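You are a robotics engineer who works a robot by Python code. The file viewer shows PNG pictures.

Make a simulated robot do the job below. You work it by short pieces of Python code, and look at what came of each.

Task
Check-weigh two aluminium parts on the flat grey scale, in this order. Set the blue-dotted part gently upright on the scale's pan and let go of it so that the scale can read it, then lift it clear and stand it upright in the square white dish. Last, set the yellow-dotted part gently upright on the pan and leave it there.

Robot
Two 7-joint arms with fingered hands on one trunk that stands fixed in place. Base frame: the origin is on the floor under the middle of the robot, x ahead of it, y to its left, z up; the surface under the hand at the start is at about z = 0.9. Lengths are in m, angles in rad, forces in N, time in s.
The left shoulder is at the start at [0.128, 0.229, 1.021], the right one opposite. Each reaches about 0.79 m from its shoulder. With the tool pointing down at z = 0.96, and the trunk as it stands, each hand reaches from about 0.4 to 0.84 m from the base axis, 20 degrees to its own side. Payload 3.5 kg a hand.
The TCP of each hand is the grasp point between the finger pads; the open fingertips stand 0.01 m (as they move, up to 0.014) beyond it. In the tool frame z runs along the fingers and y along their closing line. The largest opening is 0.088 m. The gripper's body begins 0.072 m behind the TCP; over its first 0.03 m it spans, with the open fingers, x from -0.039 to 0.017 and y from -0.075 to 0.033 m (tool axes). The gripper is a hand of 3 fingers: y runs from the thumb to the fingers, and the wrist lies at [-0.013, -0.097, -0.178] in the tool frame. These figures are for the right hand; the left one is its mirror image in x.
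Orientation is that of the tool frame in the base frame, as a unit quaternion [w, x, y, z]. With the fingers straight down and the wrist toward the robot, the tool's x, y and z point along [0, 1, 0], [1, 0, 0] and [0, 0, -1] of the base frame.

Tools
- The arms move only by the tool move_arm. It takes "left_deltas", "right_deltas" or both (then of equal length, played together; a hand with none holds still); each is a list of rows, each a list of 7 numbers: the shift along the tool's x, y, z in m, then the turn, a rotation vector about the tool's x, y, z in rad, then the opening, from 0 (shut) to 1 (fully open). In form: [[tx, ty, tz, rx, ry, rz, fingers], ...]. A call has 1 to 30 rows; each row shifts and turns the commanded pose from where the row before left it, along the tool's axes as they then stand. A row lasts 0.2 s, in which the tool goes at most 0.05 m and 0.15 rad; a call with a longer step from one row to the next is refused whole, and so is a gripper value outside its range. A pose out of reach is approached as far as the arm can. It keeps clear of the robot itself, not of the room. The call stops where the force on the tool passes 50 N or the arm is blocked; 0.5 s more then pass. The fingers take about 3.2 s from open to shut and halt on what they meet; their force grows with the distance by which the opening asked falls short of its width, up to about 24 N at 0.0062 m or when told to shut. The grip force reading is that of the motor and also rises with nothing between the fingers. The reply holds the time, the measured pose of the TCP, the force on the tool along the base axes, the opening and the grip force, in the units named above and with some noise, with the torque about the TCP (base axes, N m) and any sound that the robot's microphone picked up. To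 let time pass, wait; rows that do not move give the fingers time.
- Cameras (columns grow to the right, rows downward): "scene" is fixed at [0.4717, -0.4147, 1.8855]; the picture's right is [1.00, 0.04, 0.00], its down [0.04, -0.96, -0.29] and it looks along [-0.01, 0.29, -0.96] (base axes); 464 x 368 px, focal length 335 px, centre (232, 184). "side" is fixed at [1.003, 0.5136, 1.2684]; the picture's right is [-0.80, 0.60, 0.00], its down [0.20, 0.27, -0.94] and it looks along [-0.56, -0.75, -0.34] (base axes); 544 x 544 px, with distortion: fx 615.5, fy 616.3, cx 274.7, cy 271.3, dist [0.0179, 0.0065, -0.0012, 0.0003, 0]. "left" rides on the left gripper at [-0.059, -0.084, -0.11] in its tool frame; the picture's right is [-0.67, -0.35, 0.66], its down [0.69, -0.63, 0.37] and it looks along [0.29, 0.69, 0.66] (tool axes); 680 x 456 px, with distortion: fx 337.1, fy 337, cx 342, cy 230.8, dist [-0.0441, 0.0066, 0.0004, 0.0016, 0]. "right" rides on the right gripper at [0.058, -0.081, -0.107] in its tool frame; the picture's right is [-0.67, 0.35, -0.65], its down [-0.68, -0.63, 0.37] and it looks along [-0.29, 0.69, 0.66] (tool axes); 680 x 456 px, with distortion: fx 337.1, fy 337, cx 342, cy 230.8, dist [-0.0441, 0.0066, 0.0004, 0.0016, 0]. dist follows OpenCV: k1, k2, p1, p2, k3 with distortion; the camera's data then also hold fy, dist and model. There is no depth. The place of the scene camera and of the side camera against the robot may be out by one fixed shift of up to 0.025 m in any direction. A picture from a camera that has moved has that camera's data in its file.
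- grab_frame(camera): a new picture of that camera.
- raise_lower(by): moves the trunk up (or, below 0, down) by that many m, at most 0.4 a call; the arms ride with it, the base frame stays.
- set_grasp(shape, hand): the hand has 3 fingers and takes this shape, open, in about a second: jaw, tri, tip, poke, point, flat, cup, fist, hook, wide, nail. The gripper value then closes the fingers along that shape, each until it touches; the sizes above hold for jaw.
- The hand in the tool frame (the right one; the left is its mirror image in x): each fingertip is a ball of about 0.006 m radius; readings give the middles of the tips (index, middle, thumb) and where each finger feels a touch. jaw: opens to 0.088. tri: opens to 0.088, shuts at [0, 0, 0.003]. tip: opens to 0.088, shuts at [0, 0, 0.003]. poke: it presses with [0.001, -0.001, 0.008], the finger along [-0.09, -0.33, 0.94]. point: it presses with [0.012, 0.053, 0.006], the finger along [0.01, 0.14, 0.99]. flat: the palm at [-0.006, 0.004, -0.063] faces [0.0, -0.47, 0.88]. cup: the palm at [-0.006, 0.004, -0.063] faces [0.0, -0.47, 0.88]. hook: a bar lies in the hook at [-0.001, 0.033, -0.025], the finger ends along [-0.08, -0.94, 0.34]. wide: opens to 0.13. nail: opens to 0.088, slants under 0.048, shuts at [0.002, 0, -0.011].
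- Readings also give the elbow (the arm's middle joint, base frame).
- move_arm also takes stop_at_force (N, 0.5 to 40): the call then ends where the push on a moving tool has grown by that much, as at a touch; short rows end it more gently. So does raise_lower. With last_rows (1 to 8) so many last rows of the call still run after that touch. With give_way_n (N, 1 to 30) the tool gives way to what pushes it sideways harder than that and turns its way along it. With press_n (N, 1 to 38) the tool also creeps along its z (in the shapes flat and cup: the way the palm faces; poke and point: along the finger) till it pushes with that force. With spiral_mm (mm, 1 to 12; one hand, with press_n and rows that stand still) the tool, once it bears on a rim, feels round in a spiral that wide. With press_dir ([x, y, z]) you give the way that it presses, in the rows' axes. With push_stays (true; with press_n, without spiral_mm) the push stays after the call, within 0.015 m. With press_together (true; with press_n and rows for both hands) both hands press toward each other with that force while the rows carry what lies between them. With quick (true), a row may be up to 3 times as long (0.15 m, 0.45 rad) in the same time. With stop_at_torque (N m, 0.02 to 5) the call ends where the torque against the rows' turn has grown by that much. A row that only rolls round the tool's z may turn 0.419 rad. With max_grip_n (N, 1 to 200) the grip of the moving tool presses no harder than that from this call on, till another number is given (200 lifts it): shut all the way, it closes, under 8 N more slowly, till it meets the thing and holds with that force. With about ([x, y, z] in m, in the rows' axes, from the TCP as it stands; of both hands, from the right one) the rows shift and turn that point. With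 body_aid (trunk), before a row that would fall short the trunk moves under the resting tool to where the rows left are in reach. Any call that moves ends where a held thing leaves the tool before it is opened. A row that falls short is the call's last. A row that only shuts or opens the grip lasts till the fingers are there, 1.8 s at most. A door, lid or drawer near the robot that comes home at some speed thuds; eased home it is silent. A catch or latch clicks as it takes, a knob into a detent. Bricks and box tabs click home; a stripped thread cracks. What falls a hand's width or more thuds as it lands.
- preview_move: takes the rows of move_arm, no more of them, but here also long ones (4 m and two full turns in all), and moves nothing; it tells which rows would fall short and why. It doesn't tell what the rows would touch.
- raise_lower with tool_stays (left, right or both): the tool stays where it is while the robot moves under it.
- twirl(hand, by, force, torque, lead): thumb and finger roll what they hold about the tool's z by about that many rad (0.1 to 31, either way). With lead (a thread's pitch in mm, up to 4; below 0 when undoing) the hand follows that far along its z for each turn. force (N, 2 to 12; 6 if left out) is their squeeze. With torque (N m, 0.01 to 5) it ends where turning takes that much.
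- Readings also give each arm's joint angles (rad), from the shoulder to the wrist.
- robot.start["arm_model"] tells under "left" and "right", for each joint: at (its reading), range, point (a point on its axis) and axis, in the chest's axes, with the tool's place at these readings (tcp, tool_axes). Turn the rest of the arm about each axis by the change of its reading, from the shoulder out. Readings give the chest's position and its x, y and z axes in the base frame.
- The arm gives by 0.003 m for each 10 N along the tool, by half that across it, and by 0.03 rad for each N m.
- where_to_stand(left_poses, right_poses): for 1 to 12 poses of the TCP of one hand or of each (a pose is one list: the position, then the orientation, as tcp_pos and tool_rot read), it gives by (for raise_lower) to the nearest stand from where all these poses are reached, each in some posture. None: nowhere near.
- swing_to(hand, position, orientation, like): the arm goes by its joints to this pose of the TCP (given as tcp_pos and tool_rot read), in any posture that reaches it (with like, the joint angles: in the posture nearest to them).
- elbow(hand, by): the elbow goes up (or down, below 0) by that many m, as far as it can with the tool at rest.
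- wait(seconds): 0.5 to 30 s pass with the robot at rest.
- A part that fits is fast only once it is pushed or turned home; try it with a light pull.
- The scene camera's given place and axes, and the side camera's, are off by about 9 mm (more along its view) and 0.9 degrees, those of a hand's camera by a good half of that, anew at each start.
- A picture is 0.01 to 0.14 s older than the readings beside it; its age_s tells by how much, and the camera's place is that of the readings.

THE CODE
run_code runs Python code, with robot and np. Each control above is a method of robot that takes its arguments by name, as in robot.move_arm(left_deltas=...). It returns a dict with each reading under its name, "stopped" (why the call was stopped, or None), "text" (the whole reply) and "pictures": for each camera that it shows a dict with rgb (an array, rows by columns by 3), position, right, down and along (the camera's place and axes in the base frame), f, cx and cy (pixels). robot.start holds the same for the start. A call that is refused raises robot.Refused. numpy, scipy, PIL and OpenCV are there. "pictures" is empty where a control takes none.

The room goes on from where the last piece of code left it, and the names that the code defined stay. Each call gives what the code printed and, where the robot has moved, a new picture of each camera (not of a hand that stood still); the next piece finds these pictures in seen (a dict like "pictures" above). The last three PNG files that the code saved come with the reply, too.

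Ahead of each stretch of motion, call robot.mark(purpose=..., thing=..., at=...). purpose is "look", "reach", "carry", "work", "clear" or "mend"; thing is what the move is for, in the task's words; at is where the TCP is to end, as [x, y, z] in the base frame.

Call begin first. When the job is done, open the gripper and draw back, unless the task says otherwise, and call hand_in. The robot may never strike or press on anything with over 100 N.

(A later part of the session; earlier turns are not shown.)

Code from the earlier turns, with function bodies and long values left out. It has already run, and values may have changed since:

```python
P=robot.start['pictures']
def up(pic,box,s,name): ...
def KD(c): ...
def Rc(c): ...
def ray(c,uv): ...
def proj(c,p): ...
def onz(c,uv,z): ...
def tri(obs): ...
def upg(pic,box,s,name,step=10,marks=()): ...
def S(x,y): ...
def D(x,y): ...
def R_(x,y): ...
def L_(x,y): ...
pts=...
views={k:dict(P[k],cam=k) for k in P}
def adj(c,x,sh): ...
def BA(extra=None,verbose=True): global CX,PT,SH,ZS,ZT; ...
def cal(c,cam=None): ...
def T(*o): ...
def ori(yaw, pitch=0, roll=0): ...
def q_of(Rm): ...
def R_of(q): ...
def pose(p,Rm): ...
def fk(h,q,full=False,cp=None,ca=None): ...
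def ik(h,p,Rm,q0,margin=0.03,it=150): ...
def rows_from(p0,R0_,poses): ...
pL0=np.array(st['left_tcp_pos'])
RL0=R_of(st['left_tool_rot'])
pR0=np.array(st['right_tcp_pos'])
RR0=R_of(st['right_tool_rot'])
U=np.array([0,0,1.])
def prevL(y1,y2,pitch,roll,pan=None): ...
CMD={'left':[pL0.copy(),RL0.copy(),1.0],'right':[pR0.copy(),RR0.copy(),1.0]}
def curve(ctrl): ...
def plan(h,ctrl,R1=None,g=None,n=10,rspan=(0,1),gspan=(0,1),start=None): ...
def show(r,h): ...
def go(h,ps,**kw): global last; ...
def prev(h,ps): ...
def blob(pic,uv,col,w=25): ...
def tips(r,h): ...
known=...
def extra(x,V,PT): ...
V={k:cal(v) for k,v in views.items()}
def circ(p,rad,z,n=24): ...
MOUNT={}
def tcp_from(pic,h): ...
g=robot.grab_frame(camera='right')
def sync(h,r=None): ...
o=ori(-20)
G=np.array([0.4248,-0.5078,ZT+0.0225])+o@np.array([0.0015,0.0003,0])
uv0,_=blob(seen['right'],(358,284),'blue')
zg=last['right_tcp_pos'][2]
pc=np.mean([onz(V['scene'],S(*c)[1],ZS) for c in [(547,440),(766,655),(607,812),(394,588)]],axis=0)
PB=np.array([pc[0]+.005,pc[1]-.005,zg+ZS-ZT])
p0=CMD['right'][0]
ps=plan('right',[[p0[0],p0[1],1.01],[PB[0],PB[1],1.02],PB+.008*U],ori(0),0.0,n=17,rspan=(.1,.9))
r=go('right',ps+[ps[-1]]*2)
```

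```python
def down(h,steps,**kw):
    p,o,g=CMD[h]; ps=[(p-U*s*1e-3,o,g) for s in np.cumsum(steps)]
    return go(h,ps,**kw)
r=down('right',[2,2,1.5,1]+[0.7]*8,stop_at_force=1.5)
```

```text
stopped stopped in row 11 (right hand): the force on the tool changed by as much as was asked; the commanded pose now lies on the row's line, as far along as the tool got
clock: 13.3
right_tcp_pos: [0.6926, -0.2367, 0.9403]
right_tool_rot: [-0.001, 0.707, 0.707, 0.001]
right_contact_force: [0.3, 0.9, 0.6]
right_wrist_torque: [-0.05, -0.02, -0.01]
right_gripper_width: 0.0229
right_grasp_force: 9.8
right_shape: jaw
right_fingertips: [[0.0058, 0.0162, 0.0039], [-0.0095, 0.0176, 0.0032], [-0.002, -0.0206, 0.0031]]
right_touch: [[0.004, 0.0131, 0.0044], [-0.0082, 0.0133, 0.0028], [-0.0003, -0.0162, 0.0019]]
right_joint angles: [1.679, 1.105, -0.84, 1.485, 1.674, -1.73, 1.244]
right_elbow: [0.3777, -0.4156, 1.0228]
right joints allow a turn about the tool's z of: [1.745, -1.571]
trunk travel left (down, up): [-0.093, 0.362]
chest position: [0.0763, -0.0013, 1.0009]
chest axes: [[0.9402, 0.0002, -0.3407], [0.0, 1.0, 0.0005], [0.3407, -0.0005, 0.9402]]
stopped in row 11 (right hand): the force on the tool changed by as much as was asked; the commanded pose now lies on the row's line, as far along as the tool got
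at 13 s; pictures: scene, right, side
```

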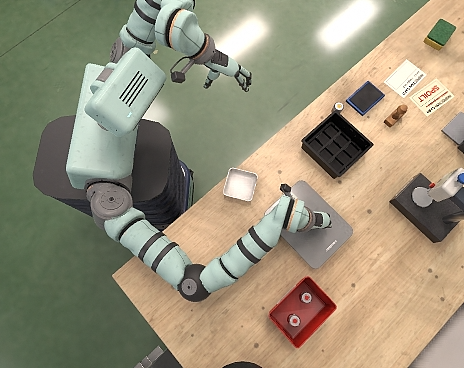

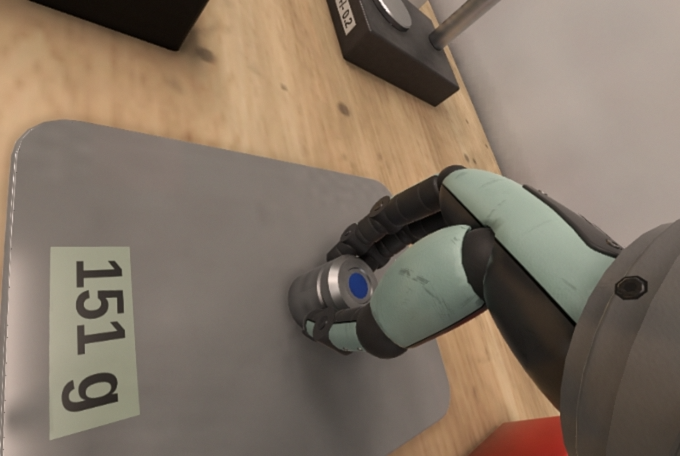

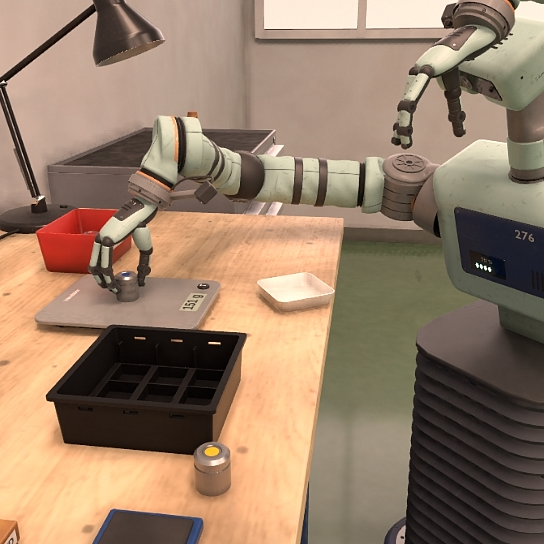

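```python
p,o,_=CMD['right']
robot.mark(purpose='clear',thing='blue-dotted part',at=p.tolist())
r=go('right',[(p,o,0.65)])
r=robot.wait(seconds=2.0); show(r,'right')
```

```text
stopped None
clock: 14.9
right_tcp_pos: [0.6926, -0.2368, 0.9401]
right_tool_rot: [-0.001, 0.707, 0.707, 0.001]
right_contact_force: [-0.3, -0.4, 0.3]
right_mean force: [0.02, -0.1, 0.06]
right_wrist_torque: [0.0, -0.04, -0.03]
right_gripper_width: 0.059
right_grasp_force: 0.1
right_shape: jaw
right_fingertips: [[0.0052, 0.0349, 0.0041], [-0.0086, 0.0351, 0.0031], [0.0003, -0.0353, 0.0028]]
right_joint angles: [1.679, 1.105, -0.84, 1.487, 1.674, -1.73, 1.244]
right_elbow: [0.3777, -0.4156, 1.0228]
right joints allow a turn about the tool's z of: [1.745, -1.571]
trunk travel left (down, up): [-0.093, 0.362]
chest position: [0.0764, -0.0014, 1.0009]
chest axes: [[0.9401, 0.0002, -0.3408], [0.0, 1.0, 0.0006], [0.3408, -0.0005, 0.9401]]
stopped None
clock: 16.9
right_tcp_pos: [0.6926, -0.2368, 0.9401]
right_tool_rot: [-0.001, 0.707, 0.707, 0.001]
right_contact_force: [0.3, 0.3, -0.2]
right_mean force: [-0.04, 0.04, 0.11]
right_wrist_torque: [0.01, 0.0, 0.01]
right_gripper_width: 0.0591
right_grasp_force: 0.0
right_shape: jaw
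right_fingertips: [[0.0052, 0.0349, 0.0041], [-0.0086, 0.0351, 0.0031], [0.0003, -0.0353, 0.0028]]
right_joint angles: [1.679, 1.105, -0.84, 1.487, 1.674, -1.73, 1.244]
right_elbow: [0.3777, -0.4156, 1.0228]
trunk travel left (down, up): [-0.093, 0.362]
chest position: [0.0764, -0.0014, 1.0009]
chest axes: [[0.9401, 0.0002, -0.3408], [0.0, 1.0, 0.0006], [0.3408, -0.0005, 0.9401]]
at 17 s; pictures: scene, right, side
```

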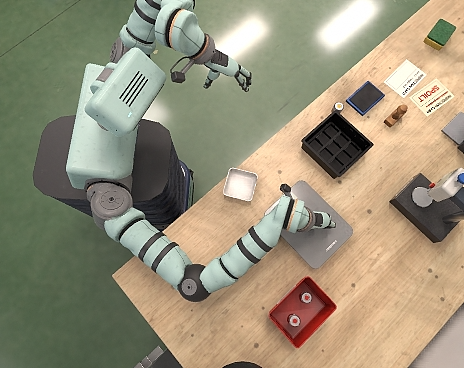

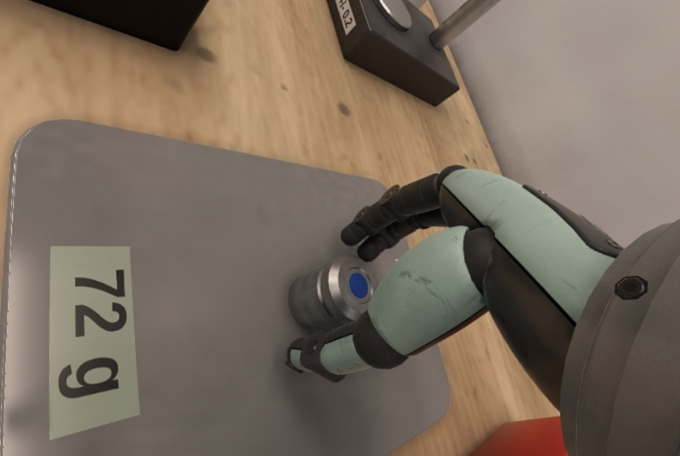

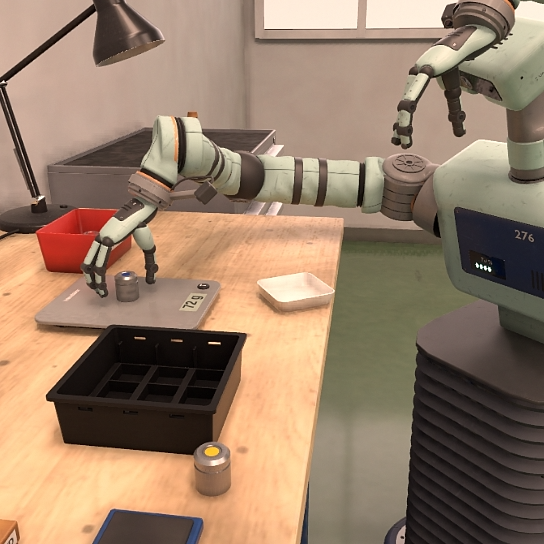

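```python
views['r3']=dict(seen['right'],cam='right'); print(blob(seen['right'],uv0,'blue'))
dc=[T(S(268,402),R_(42,283),L_(1050,737),D(1003,366))[0],T(S(374,425),R_(315,234),L_(868,546),D(840,396))[0],T(S(346,530),R_(466,436),L_(1135,381),D(772,333))[0],T(S(240,503),R_(222,523),D(920,307))[0]]
DC=np.mean(dc,axis=0);print(DC)
robot.mark(purpose='reach',thing='blue-dotted part',at=p.tolist())
r=go('right',[(p,o,0.0)],max_grip_n=10)
```

```text
((np.float64(358.0), np.float64(284.93510324483776)), np.int64(339))
[ 0.4846 -0.1261  0.9213]
stopped None
clock: 19.2
right_tcp_pos: [0.6926, -0.2368, 0.9402]
right_tool_rot: [-0.001, 0.707, 0.707, 0.001]
right_contact_force: [0.2, 0.3, -1.0]
right_mean force: [-0.01, -0.09, 0.19]
right_wrist_torque: [-0.03, 0.01, -0.02]
right_gripper_width: 0.0232
right_grasp_force: 6.8
right_shape: jaw
right_fingertips: [[0.0054, 0.0154, 0.0031], [-0.0106, 0.0175, 0.0033], [-0.0001, -0.0206, 0.0029]]
right_touch: [[0.0041, 0.0123, 0.0035], [-0.0082, 0.0123, 0.0032], [0.0002, -0.0176, 0.0025]]
right_joint angles: [1.679, 1.105, -0.84, 1.487, 1.674, -1.73, 1.244]
right_elbow: [0.3777, -0.4156, 1.0228]
right joints allow a turn about the tool's z of: [1.745, -1.571]
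trunk travel left (down, up): [-0.093, 0.362]
chest position: [0.0764, -0.0014, 1.0009]
chest axes: [[0.9401, 0.0002, -0.3408], [0.0, 1.0, 0.0006], [0.3408, -0.0005, 0.9401]]
at 19 s; pictures: scene, right, side
```

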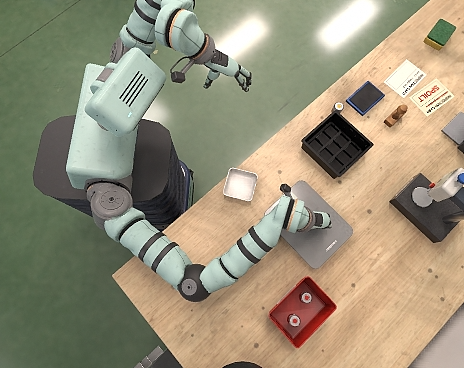

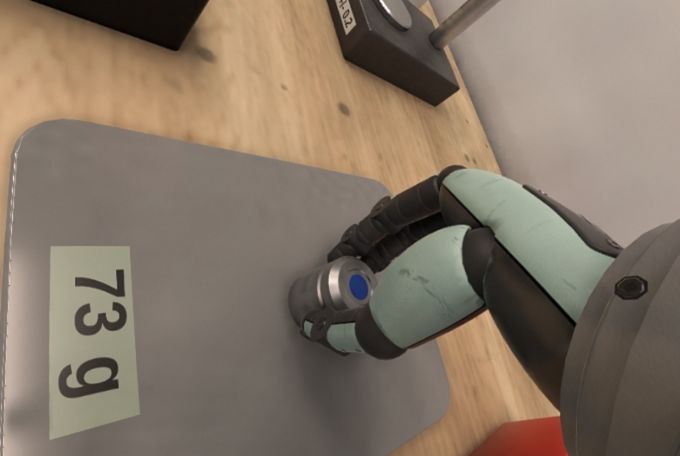

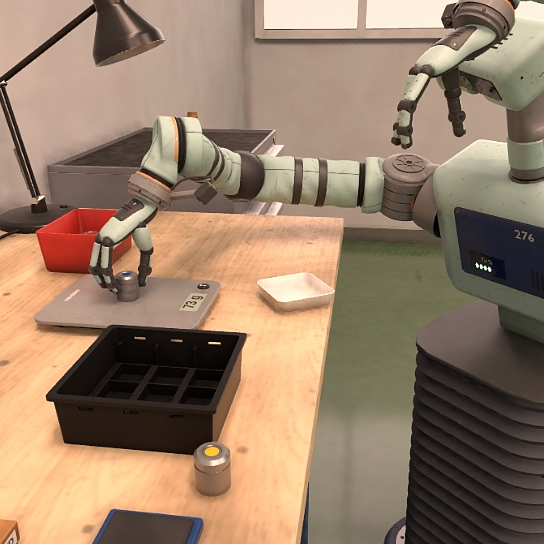

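```python
sync('right'); p0=CMD['right'][0]; od=ori(22)
PD=np.array([DC[0]+.001,DC[1]-.001,zg+0.003])+od@np.array([0.002,0.002,0])
ps=plan('right',[[p0[0],p0[1],1.015],[PD[0],PD[1],1.02],PD+.009*U],od,0.0,n=15,rspan=(.1,.85))
pv=robot.preview_move(right_deltas=rows_from(CMD['right'][0],CMD['right'][1],ps)); print(pv['text'])
if 'every row is in reach' in pv['text']:
    robot.mark(purpose='carry',thing='blue-dotted part',at=PD.tolist())
    r=go('right',ps+[ps[-1]]*2)
```

```text
every row is in reach
right fingertips at the last pose, as now bent (base frame): [[0.5, -0.115, 0.931], [0.506, -0.129, 0.931], [0.467, -0.134, 0.931]]
stopped None
clock: 22.8
right_tcp_pos: [0.4859, -0.1255, 0.9358]
right_tool_rot: [0.001, 0.559, 0.829, 0.0]
right_contact_force: [0.2, -0.1, -1.3]
right_mean force: [-0.18, -0.09, -1.02]
right_wrist_torque: [0.02, -0.03, -0.01]
right_gripper_width: 0.023
right_grasp_force: 9.7
right_shape: jaw
right_fingertips: [[0.0048, 0.0153, 0.0024], [-0.009, 0.016, 0.0034], [0.0013, -0.0212, 0.0032]]
right_touch: [[0.0042, 0.0122, 0.0027], [-0.0082, 0.012, 0.003], [0.0001, -0.0173, 0.003]]
right_joint angles: [1.691, 1.264, -0.819, 2.304, 1.902, -1.791, 1.62]
right_elbow: [0.348, -0.449, 1.0442]
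right joints allow a turn about the tool's z of: [1.745, -1.745]
trunk travel left (down, up): [-0.093, 0.362]
chest position: [0.076, -0.0009, 1.0001]
chest axes: [[0.9406, 0.0002, -0.3395], [0.0, 1.0, 0.0005], [0.3395, -0.0005, 0.9406]]
at 23 s; pictures: scene, right, side
```

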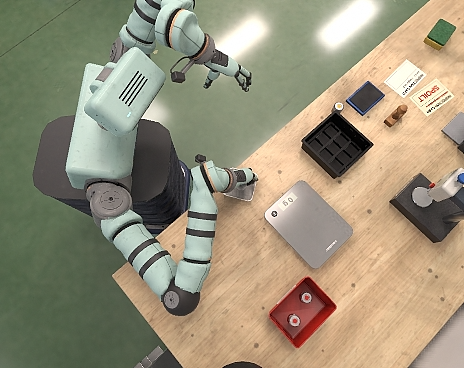

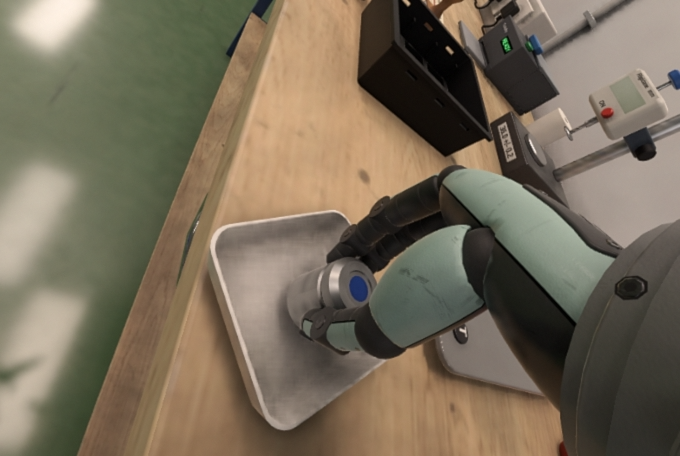

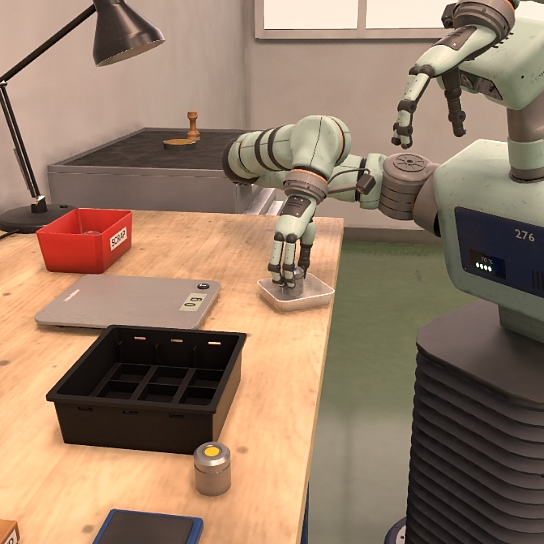

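```python
r=down('right',[2,2,2,1.5,1]+[0.8]*11,stop_at_force=1.5)
```

```text
stopped stopped in row 7 (right hand): the force on the tool changed by as much as was asked; the commanded pose now lies on the row's line, as far along as the tool got
clock: 24.6
right_tcp_pos: [0.487, -0.1262, 0.9267]
right_tool_rot: [0.001, 0.559, 0.829, -0.001]
right_contact_force: [0.0, -0.1, -0.3]
right_wrist_torque: [-0.03, -0.02, -0.04]
right_gripper_width: 0.023
right_grasp_force: 9.9
right_shape: jaw
right_fingertips: [[0.0062, 0.0151, 0.0032], [-0.009, 0.016, 0.0034], [0.0013, -0.0212, 0.0032]]
right_touch: [[0.0032, 0.0125, 0.0029], [-0.0088, 0.012, 0.0029], [-0.0008, -0.0173, 0.0029]]
right_joint angles: [1.669, 1.26, -0.824, 2.313, 1.871, -1.777, 1.618]
right_elbow: [0.3468, -0.4436, 1.0386]
right joints allow a turn about the tool's z of: [1.92, -1.745]
trunk travel left (down, up): [-0.093, 0.361]
chest position: [0.0759, -0.0009, 1.0001]
chest axes: [[0.9406, 0.0002, -0.3395], [0.0, 1.0, 0.0005], [0.3395, -0.0004, 0.9406]]
stopped in row 7 (right hand): the force on the tool changed by as much as was asked; the commanded pose now lies on the row's line, as far along as the tool got
at 25 s; pictures: scene, right, side
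```

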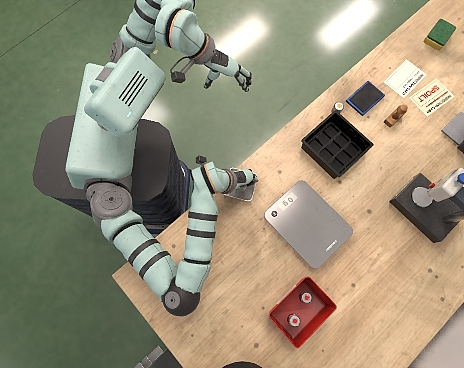

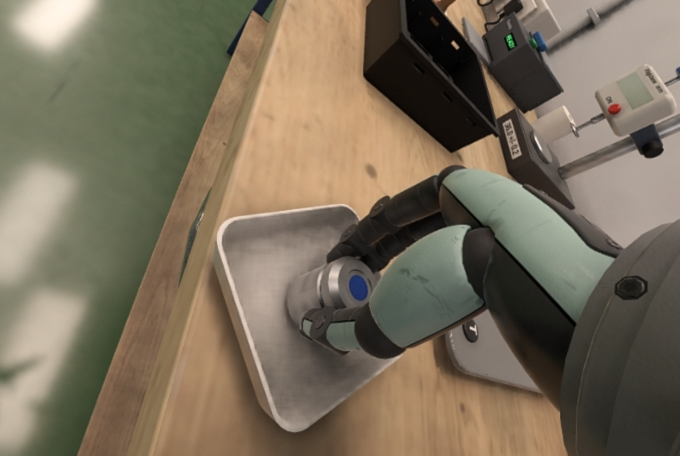

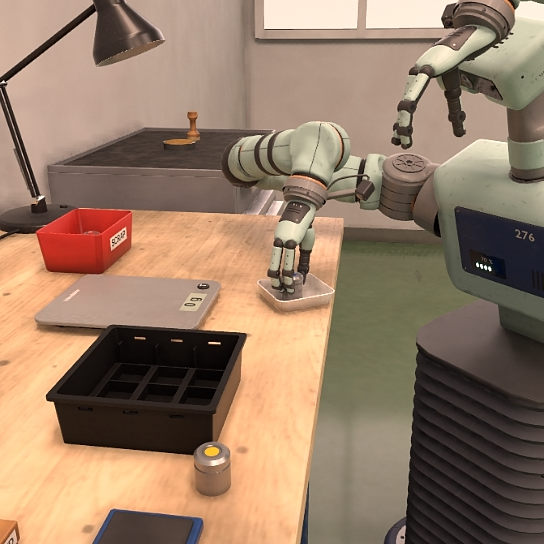

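```python
r=robot.wait(seconds=0.6); print(r['right_mean force'],r['right_tcp_pos'])
```

```text
[0.44, -0.17, 0.1] [0.487, -0.1262, 0.9267]
at 25 s; pictures: scene, side
```

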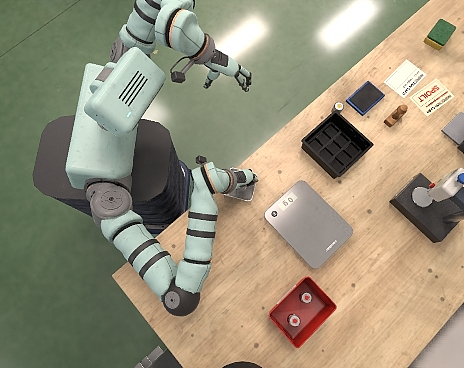

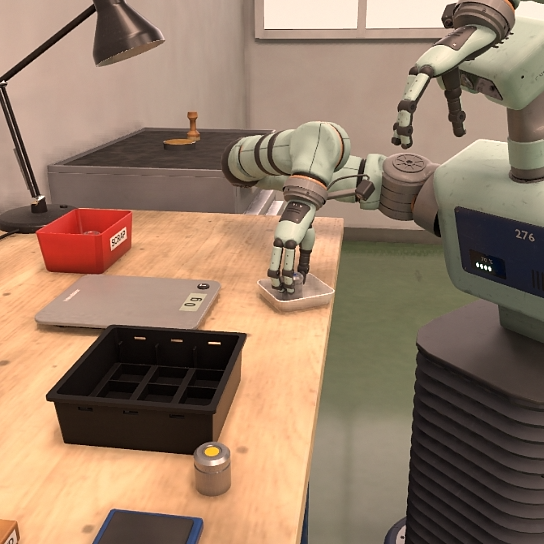

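```python
p,o,_=CMD['right']; PK=np.array([0.43,-0.34,1.06])
robot.mark(purpose='clear',thing='blue-dotted part',at=PK.tolist())
ps=[(p,o,0.56)]+plan('right',[p+.115*U,PK],ori(0),0.56,n=13,rspan=(.2,1),start=(p,o,0.56))
r=go('right',ps)
```

```text
stopped None
clock: 29.5
right_tcp_pos: [0.4305, -0.3393, 1.0603]
right_tool_rot: [0.002, 0.706, 0.709, 0.001]
right_contact_force: [-0.8, 0.1, 0.0]
right_wrist_torque: [0.04, 0.0, 0.01]
right_gripper_width: 0.0499
right_grasp_force: 0.0
right_shape: jaw
right_fingertips: [[0.0056, 0.0298, 0.0037], [-0.0087, 0.0304, 0.0045], [-0.0004, -0.0325, 0.0027]]
right_joint angles: [1.77, 2.061, -0.705, 2.161, 2.414, -1.772, 1.25]
right_elbow: [0.1286, -0.5143, 1.1143]
right joints allow a turn about the tool's z of: [0.524, -0.873]
trunk travel left (down, up): [-0.093, 0.361]
chest position: [0.0744, -0.0018, 1.0003]
chest axes: [[0.9409, 0.0003, -0.3388], [0.0, 1.0, 0.0011], [0.3388, -0.001, 0.9409]]
at 30 s; pictures: scene, right, side
```

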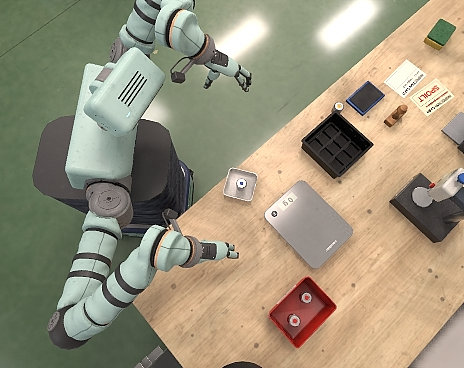

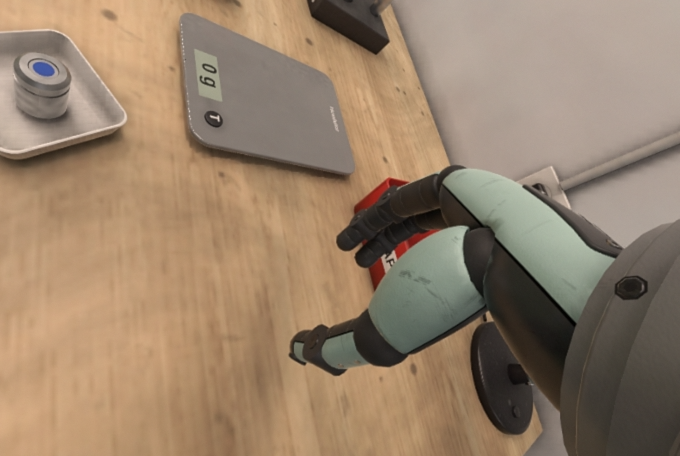

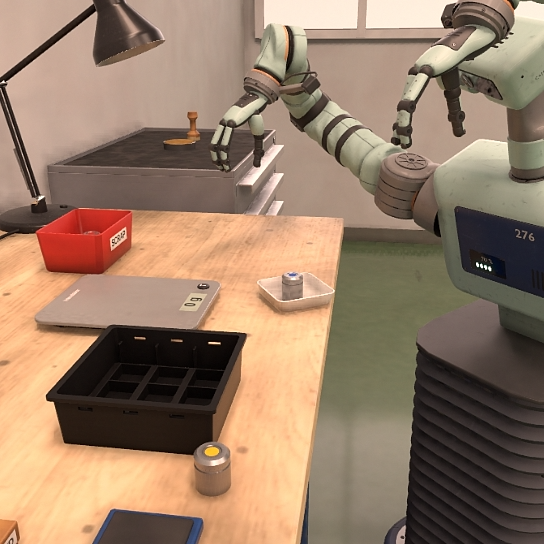

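```python
sync('left'); print(CMD['left'][0],last['left_tool_rot'])
Y=np.array([PT['yellow'][0],PT['yellow'][1],ZT+.021]); PAN=np.array([pc[0]+.003,pc[1]+.003,ZS+.021])
def prevL(y1,y2,pitch,roll,pan,ex=0):
    o1=ori(y1,pitch,roll);o2=ori(y2,pitch,roll); e=np.array([ex,0,0]); pan=pan+np.array([ex*.77,-ex*.64,0])
    Hh=Y-.055*o1[:,2]
    ps=plan('left',[Y-.16*o1[:,2]-[.03,0,0],Hh+e],o1,.7,n=12,rspan=(0,.9))+[(Y+e,o1,.7),(Y+e+[0,.01,.085],o1,.7),((Y+pan)/2+.085*U,o2,.7),(pan+.06*U,o2,.7),(pan-.003*U,o2,.7),(pan-.09*o2[:,2],o2,.7)]
    return robot.preview_move(left_deltas=rows_from(CMD['left'][0],CMD['left'][1],ps))['text'].split('\n')[0][:170]
for a in [(-5,-5,-5,-40),(-5,0,-5,-40),(-10,-10,-8,-38),(-10,-5,-8,-38),(-10,-10,-10,-35),(-5,-5,-8,-42),(-12,-12,-12,-33)]:
    for ex in (0,.012,.025): print(a,ex,prevL(*a,PAN,ex))
```

```text
[0.4356 0.0562 1.1552] [-0.001, 0.707, 0.707, 0.0]
(-5, -5, -5, -40) 0 every row is in reach
(-5, -5, -5, -40) 0.012 left hand would fall short: row 16 (row 16: the arm would meet the robot's body; short by 0.005 m and 0.0 rad; another posture of the arm reaches the last pose; with body
(-5, -5, -5, -40) 0.025 left hand would fall short: row 14, 16, 17 (row 14: the arm is stretched; short by 0.022 m and 0.0 rad; another posture of the arm reaches the last pose; with body_aid th
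(-5, 0, -5, -40) 0 every row is in reach
(-5, 0, -5, -40) 0.012 every row is in reach
(-5, 0, -5, -40) 0.025 left hand would fall short: row 14, 16, 17 (row 14: the arm is stretched; short by 0.022 m and 0.0 rad; another posture of the arm reaches the last pose; with body_aid th
(-10, -10, -8, -38) 0 every row is in reach
(-10, -10, -8, -38) 0.012 left hand would fall short: row 16 (row 16: the arm would meet the robot's body; short by 0.005 m and 0.0 rad; another posture of the arm reaches the last pose; with body
(-10, -10, -8, -38) 0.025 left hand would fall short: row 11, 12, 14, 16, 17 (row 11: the arm is stretched; short by 0.007 m and 0.0 rad; another posture of the arm reaches the last pose; with bod
(-10, -5, -8, -38) 0 every row is in reach
(-10, -5, -8, -38) 0.012 every row is in reach
(-10, -5, -8, -38) 0.025 left hand would fall short: row 11, 12, 14, 16, 17 (row 11: the arm is stretched; short by 0.007 m and 0.0 rad; another posture of the arm reaches the last pose; with bod
(-10, -10, -10, -35) 0 every row is in reach
(-10, -10, -10, -35) 0.012 left hand would fall short: row 16 (row 16: the arm would meet the robot's body; short by 0.005 m and 0.0 rad; another posture of the arm reaches the last pose; with body
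(-10, -10, -10, -35) 0.025 left hand would fall short: row 16, 17 (row 16: the arm would meet the robot's body; short by 0.037 m and 0.0 rad; another posture of the arm reaches the last pose; with 
(-5, -5, -8, -42) 0 every row is in reach
(-5, -5, -8, -42) 0.012 every row is in reach
(-5, -5, -8, -42) 0.025 left hand would fall short: row 16, 17 (row 16: the arm would meet the robot's body; short by 0.013 m and 0.0 rad; another posture of the arm reaches the last pose; with 
(-12, -12, -12, -33) 0 every row is in reach
(-12, -12, -12, -33) 0.012 left hand would fall short: row 16 (row 16: the arm would meet the robot's body; short by 0.003 m and 0.0 rad; another posture of the arm reaches the last pose; with body
(-12, -12, -12, -33) 0.025 left hand would fall short: row 16, 17 (row 16: the arm would meet the robot's body; short by 0.029 m and 0.0 rad; another posture of the arm reaches the last pose; with
at 30 s; pictures: scene, side
```

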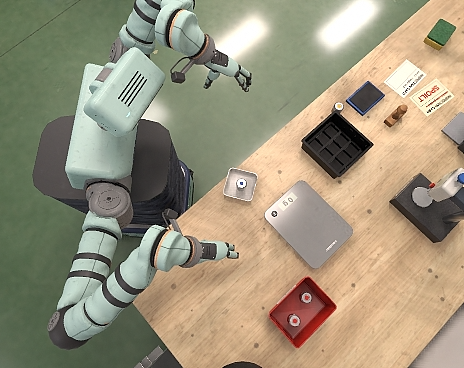

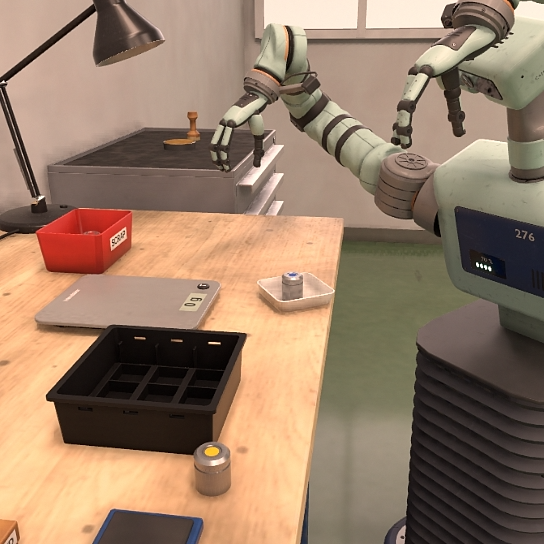

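```python
oy=ori(-3,-7,-41); Hh=Y-.058*oy[:,2]
ps=plan('left',[Y-.16*oy[:,2]-[.03,0,0],Hh],oy,.7,n=17,rspan=(0,.9))
pv=robot.preview_move(left_deltas=rows_from(CMD['left'][0],CMD['left'][1],ps)); print(pv['text'])
if 'every row is in reach' in pv['text']:
    robot.mark(purpose='reach',thing='yellow-dotted part',at=Y.tolist())
    r=go('left',ps); print(Hh)
```

```text
every row is in reach
left fingertips at the last pose, as now bent (base frame): [[0.832, 0.177, 0.974], [0.835, 0.187, 0.964], [0.735, 0.186, 0.96]]
stopped None
clock: 34.0
left_tcp_pos: [0.7869, 0.1843, 0.9661]
left_tool_rot: [0.282, 0.692, 0.629, -0.214]
left_contact_force: [0.3, 0.4, 0.7]
left_wrist_torque: [0.02, 0.0, -0.02]
left_gripper_width: 0.0644
left_grasp_force: 0.0
left_shape: jaw
left_fingertips: [[-0.005, 0.0365, 0.0046], [0.0091, 0.0369, 0.0023], [-0.0002, -0.0369, 0.0034]]
left_joint angles: [1.735, 0.956, -0.935, 0.904, 2.128, -1.035, 0.634]
left_elbow: [0.4026, 0.3721, 1.0194]
left joints allow a turn about the tool's z of: [0.524, -1.047]
trunk travel left (down, up): [-0.093, 0.361]
chest position: [0.0764, -0.0005, 1.001]
chest axes: [[0.9406, 0.0002, -0.3396], [0.0, 1.0, 0.0005], [0.3396, -0.0005, 0.9406]]
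[0.7858 0.182  0.9656]
at 34 s; pictures: scene, left, side
```

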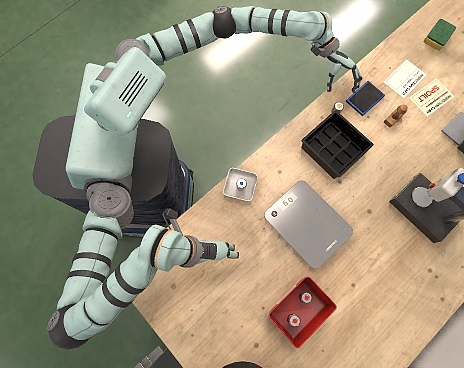

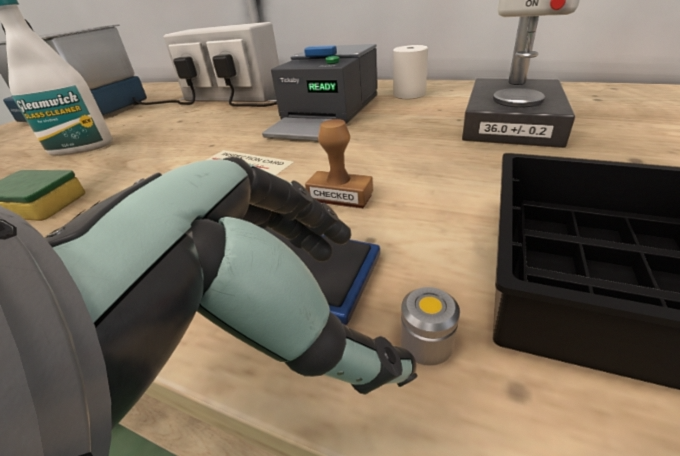

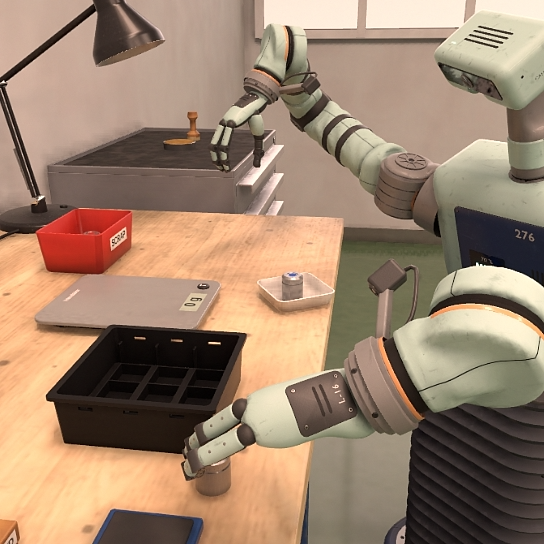

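```python
views['l1']=dict(seen['left'],cam='left'); c=cal(views['l1'])
uv,n=blob(seen['left'],(430,304),'yellow',20);print(uv,n,proj(c,PT['yellow']),onz(c,uv,PT['yellow'][2]),tcp_from(seen['left'],'left')[0])
print(proj(c,[PT[k] for k in ('k8','k9','t2','t3')]))
t2=tips(r,'left')
upg(seen['left'],(290,140,570,420),4,'a.png',20,marks=proj(c,t2))
upg(seen['side'],(160,400,280,510),8,'b.png',10,marks=proj(V['side'],t2))
upg(seen['scene'],(310,55,380,125),12,'c.png',10,marks=proj(V['scene'],t2))
```

```text
(np.float64(430.130081300813), np.float64(304.8130081300813)) 246 [424.8549 302.7899] [0.7866 0.1421 0.9351] [0.7868 0.1839 0.9668]
[[511.2454 389.4111]
 [367.5025 239.5607]
 [496.661  286.284 ]
 [502.2584 152.879 ]]
at 34 s; pictures: a.png, b.png, c.png
```

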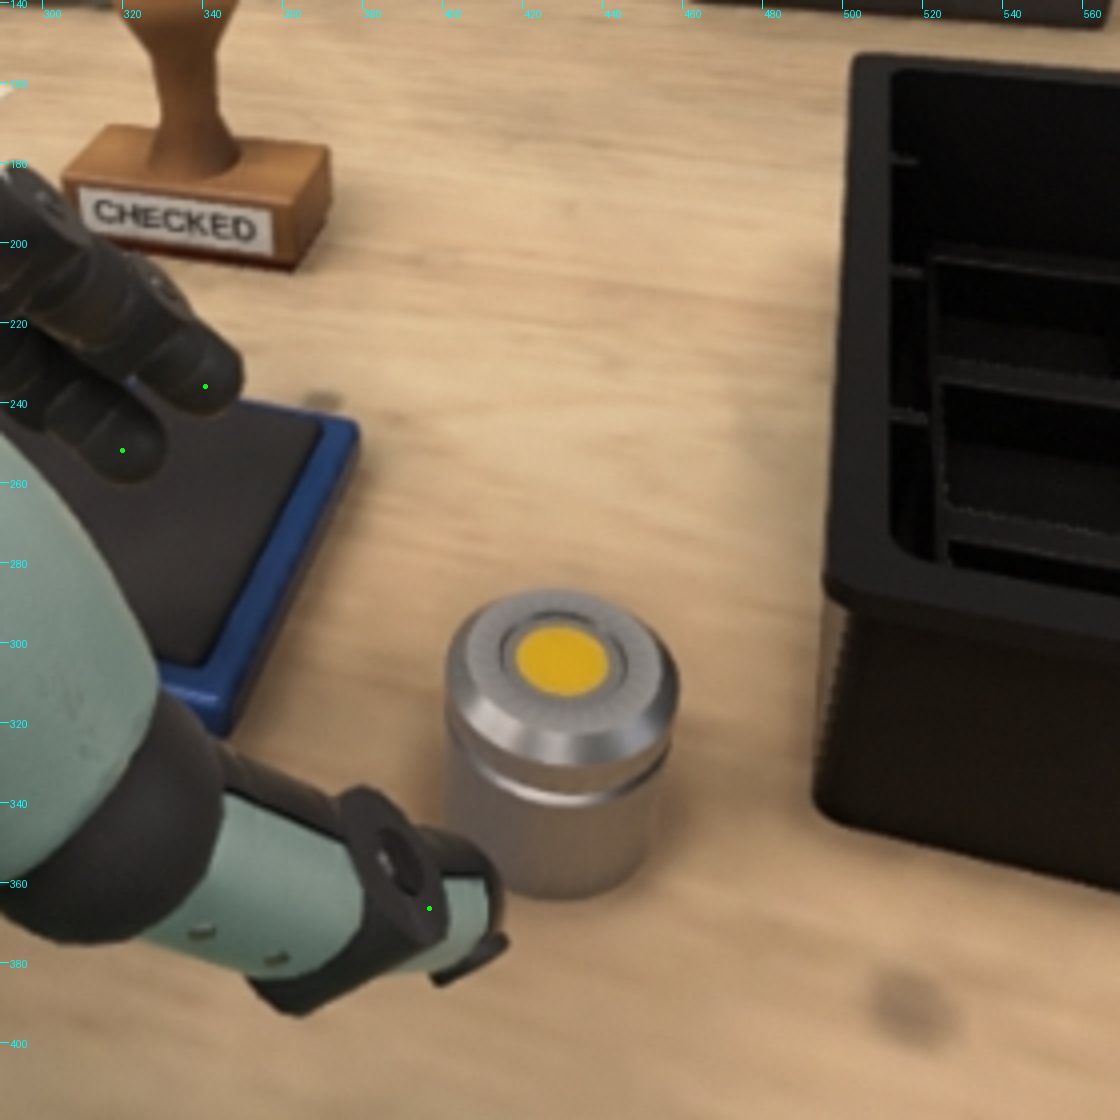

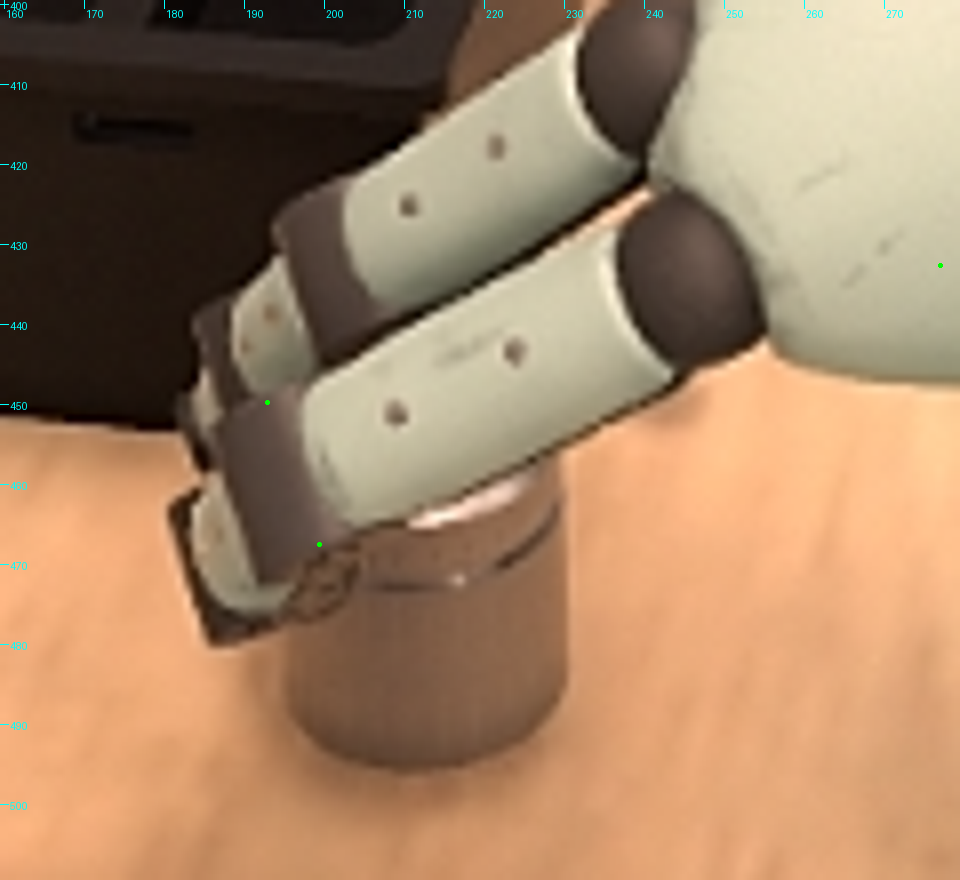

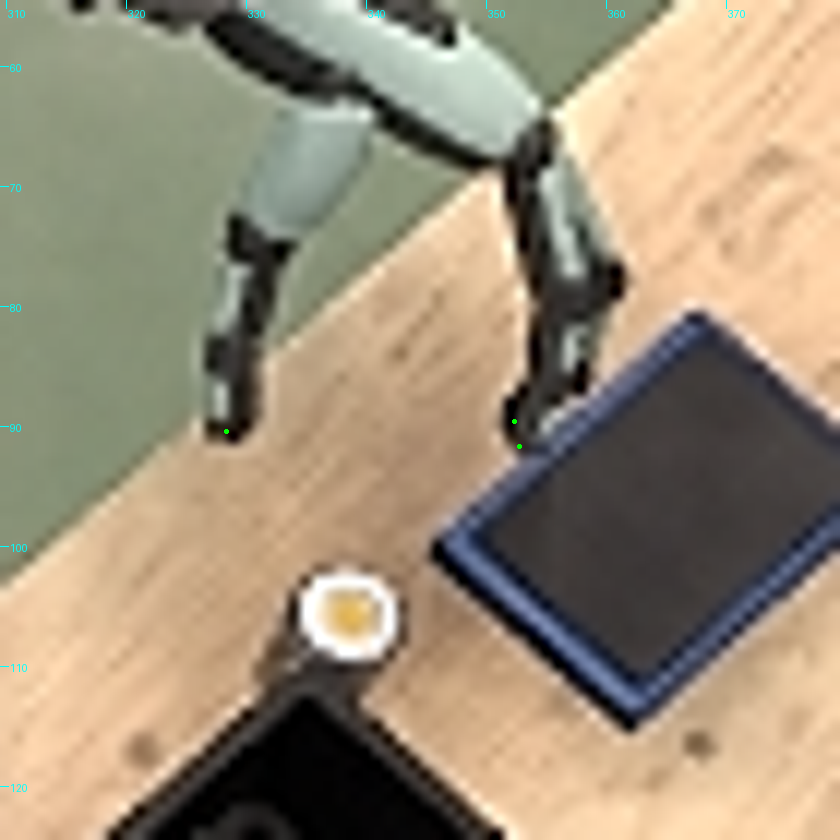

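```python
pts['yellow'].append(('l1',uv)); pts['k8'].append(('l1',(518,391.5))); pts['k9'].append(('l1',(370,240))); pts['t3'].append(('l1',(503,153.3)))
known+=[('l1',t2[0],(340.5,233.3),1.5),('l1',t2[1],(321,250),1.5),('scene',t2[2],(328.6,89.2),.7),('scene',t2[0],(353.6,90.2),.7)]
BA(extra,verbose=False);V={k:cal(v) for k,v in views.items()}
print(CX,SH,ZT,ZS,PT['yellow'],PT['t2'],PT['t3'])
print([np.round(proj(V[v],p)-uv_,1) for v,p,uv_,s in known])
for n in ['yellow','k8','k9','t3']: print(n,[np.round(proj(V[v],PT[n])-u_,1) for v,u_ in pts[n]])
print('pad',T(('l1',(379,245)),S(796,184),D(335,1018)),T(('l1',(346,314)),S(730,129),D(607,1046)))
b=PT['yellow']
upg(seen['left'],(380,270,490,380),9,'a.png',20,marks=proj(V['l1'],np.r_[circ(b,.015,ZT),circ(b,.015,b[2]-.003)]))
```

```text
[[ 0.0013 -0.0001 -0.005  -0.0088 -0.0007 -0.008 ]
 [ 0.0018  0.0039  0.0031 -0.0119  0.0016  0.0002]
 [ 0.0013 -0.0009 -0.0136 -0.0091 -0.0068 -0.0019]
 [-0.0043  0.0014 -0.0026  0.0045  0.0074 -0.0058]] [-0.0003  0.0025 -0.0078] 0.9007351536266043 0.9187978702410751 [0.7869 0.1421 0.9344] [0.767  0.116  0.9533] [0.8784 0.0084 0.9542]
[array([0.5, 1.1]), array([ 1.2, -0. ]), array([0.6, 0.1]), array([ 0.8, -0. ]), array([ 0.4, -0.1]), array([-0.3, -2.5]), array([-0.5,  0.2]), array([-0. , -1.6]), array([0.4, 1.9]), array([-0.9,  1.1]), array([0.4, 0.5]), array([-0.2,  0.8])]
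yellow [array([-0.3,  0. ]), array([0.1, 0.1]), array([0.1, 0.2]), array([ 0. , -0.2])]
k8 [array([ 0.4, -0.3]), array([ 0.3, -0.5]), array([-0.2, -0. ])]
k9 [array([0.2, 0.2]), array([0.2, 0.1]), array([ 0.1, -0.7]), array([-0.1,  0.2])]
t3 [array([-0.3,  0.2]), array([-0.4,  0.6]), array([ 0.2, -0.1]), array([ 0.5, -0. ])]
pad (array([0.8704, 0.1305, 0.9117]), [array([-1.6, -0.2]), array([0.2, 0.4]), array([ 1.7, -0.8])]) (array([0.8197, 0.1799, 0.9108]), [array([-0.8,  1.3]), array([0.1, 0.1]), array([-0.5, -0.8])])
at 34 s; pictures: a.png
```

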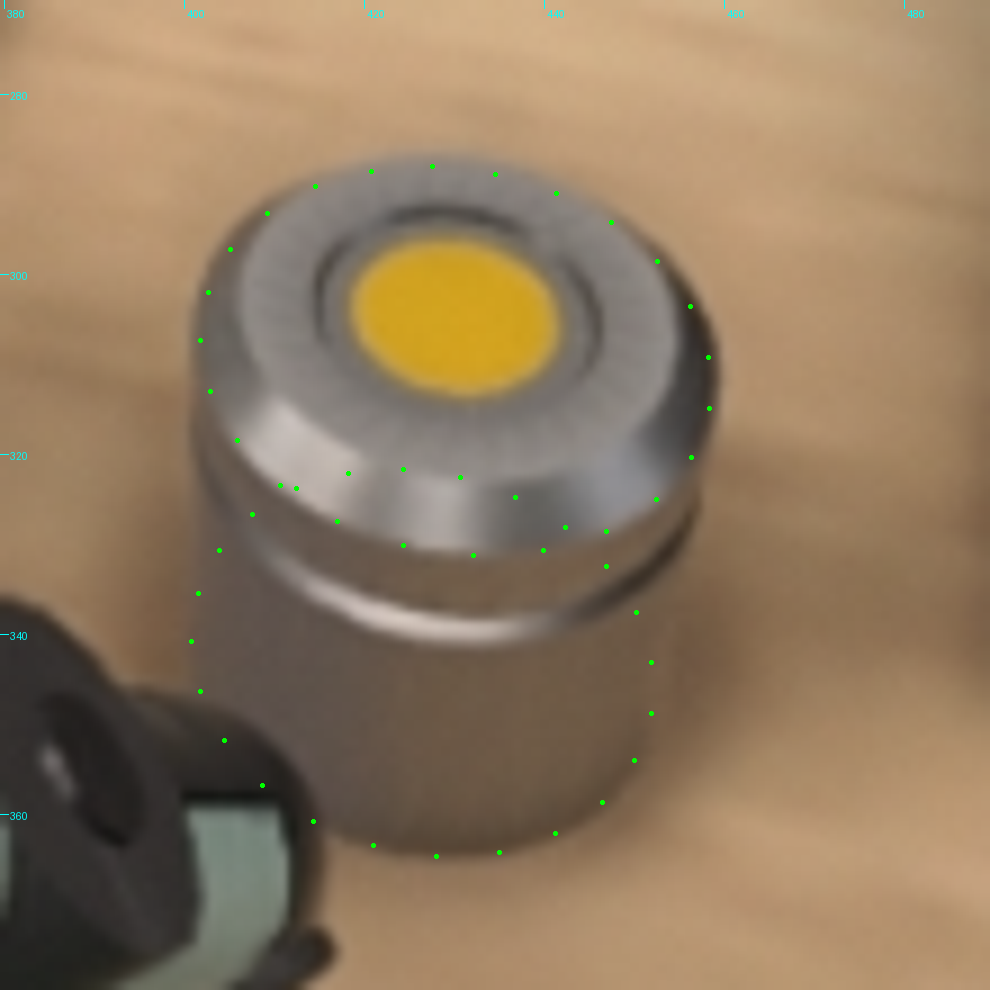

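```python
tt=np.array([[-.005,.0175,.003],[.009,.018,.003],[0,-.020,.0028]])@oy.T; print(tt)
cen=(tt[0]+tt[1])/4+tt[2]/2
G=np.array([0.7865-cen[0],0.1423-cen[1],ZT+0.0205]); print(G,G+tt)
CMD['left'][0]=np.array([0.7868,0.1840,0.9666])
robot.mark(purpose='reach',thing='yellow-dotted part',at=G.tolist())
ps=plan('left',[G],oy,0.56,n=7)
r=go('left',ps+[(G,oy,0.0)],max_grip_n=10)
```

```text
[[ 0.0169 -0.0066  0.0031]
 [ 0.0191  0.0038 -0.0059]
 [-0.0197 -0.0008 -0.0045]]
[0.7873 0.1434 0.9212] [[0.8043 0.1368 0.9244]
 [0.8064 0.1472 0.9153]
 [0.7677 0.1426 0.9167]]
stopped None
clock: 37.5
left_tcp_pos: [0.7836, 0.1433, 0.9224]
left_tool_rot: [0.282, 0.692, 0.629, -0.214]
left_contact_force: [-0.1, 0.1, 1.2]
left_wrist_torque: [0.02, 0.02, 0.01]
left_gripper_width: 0.0229
left_grasp_force: 10.0
left_shape: jaw
left_fingertips: [[-0.0057, 0.0172, 0.0035], [0.0099, 0.0171, 0.0032], [0.0001, -0.0192, 0.0026]]
left_touch: [[-0.0059, 0.0136, 0.0025], [0.0088, 0.0131, 0.0034], [0.0013, -0.0161, 0.0027]]
left_joint angles: [1.691, 0.92, -1.018, 0.997, 2.035, -0.869, 0.681]
left_elbow: [0.4061, 0.3709, 1.0004]
left joints allow a turn about the tool's z of: [0.698, -1.047]
trunk travel left (down, up): [-0.093, 0.361]
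chest position: [0.0763, -0.0006, 1.0011]
chest axes: [[0.9406, 0.0002, -0.3394], [0.0, 1.0, 0.0006], [0.3394, -0.0006, 0.9406]]
at 37 s; pictures: scene, left, side
```

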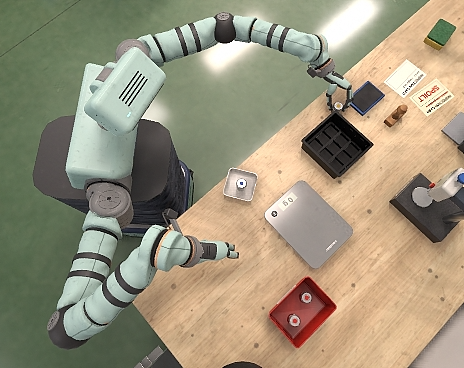

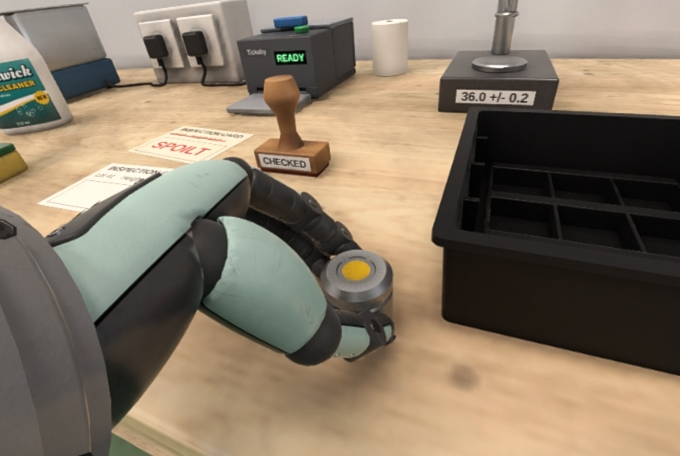

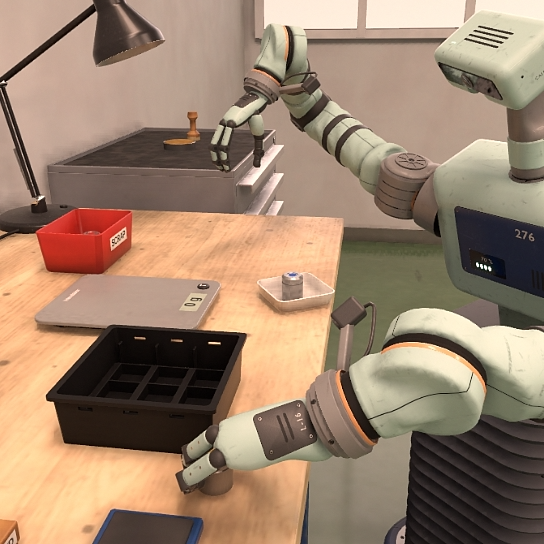

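```python
sync('left'); p0=CMD['left'][0].copy(); zy=p0[2]
views['l2']=dict(seen['left'],cam='left'); c=cal(views['l2']); uvy,n=blob(seen['left'],(356,270),'yellow',22); b=onz(c,uvy,PT['yellow'][2]); print(uvy,n,b)
upg(seen['left'],(300,230,420,370),7,'a.png',20,marks=proj(c,np.r_[circ(b,.0153,ZT),circ(b,.0153,b[2]-.003)]))
upg(seen['side'],(160,420,260,510),8,'b.png',10,marks=proj(V['side'],circ(b,.0153,ZT)))
pc=np.mean([onz(V['scene'],S(*k)[1],ZS) for k in [(547,440),(766,655),(607,812),(394,588)]],axis=0); print(pc)
PY=np.array([pc[0]+.004,pc[1]-.001,zy+0.018]); o2=ori(0,-7,-41)
psy=plan('left',[p0+[0,.006,.055],p0+[-.005,-.005,.098],PY+[.0,.015,.08],PY+.03*U,PY+.008*U],o2,0.0,n=21,rspan=(.2,.8))
for p_,_,_ in psy: print(p_)
prev('left',psy+[(PY-.004*U,o2,0)])
```

```text
(np.float64(355.87319884726224), np.float64(269.8443804034582)) 347 [0.7847 0.1433 0.9344]
[ 0.6861 -0.2336  0.9188]
[0.7836 0.1436 0.9253]
[0.7836 0.1445 0.9338]
[0.7834 0.1456 0.9479]
[0.783  0.1464 0.9671]
[0.7818 0.1453 0.9911]
[0.7766 0.1277 1.0091]
[0.7688 0.0973 1.0147]
[0.7603 0.0638 1.0177]
[0.7514 0.028  1.0194]
[ 0.7422 -0.009   1.0202]
[ 0.7329 -0.0464  1.0204]
[ 0.7238 -0.0835  1.02  ]
[ 0.7151 -0.1193  1.0188]
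[ 0.7069 -0.153   1.0167]
[ 0.6995 -0.1838  1.0131]
[ 0.6934 -0.2106  1.0071]
[ 0.6901 -0.2279  0.9926]
[ 0.6901 -0.2323  0.9738]
[ 0.6901 -0.2341  0.9599]
[ 0.6901 -0.2346  0.9513]
[ 0.6901 -0.2346  0.9484]
every row is in reach
left fingertips at the last pose, as now bent (base frame): [[0.709, -0.241, 0.938], [0.71, -0.228, 0.928], [0.673, -0.236, 0.93]]
at 37 s; pictures: scene, side, a.png, b.png
```

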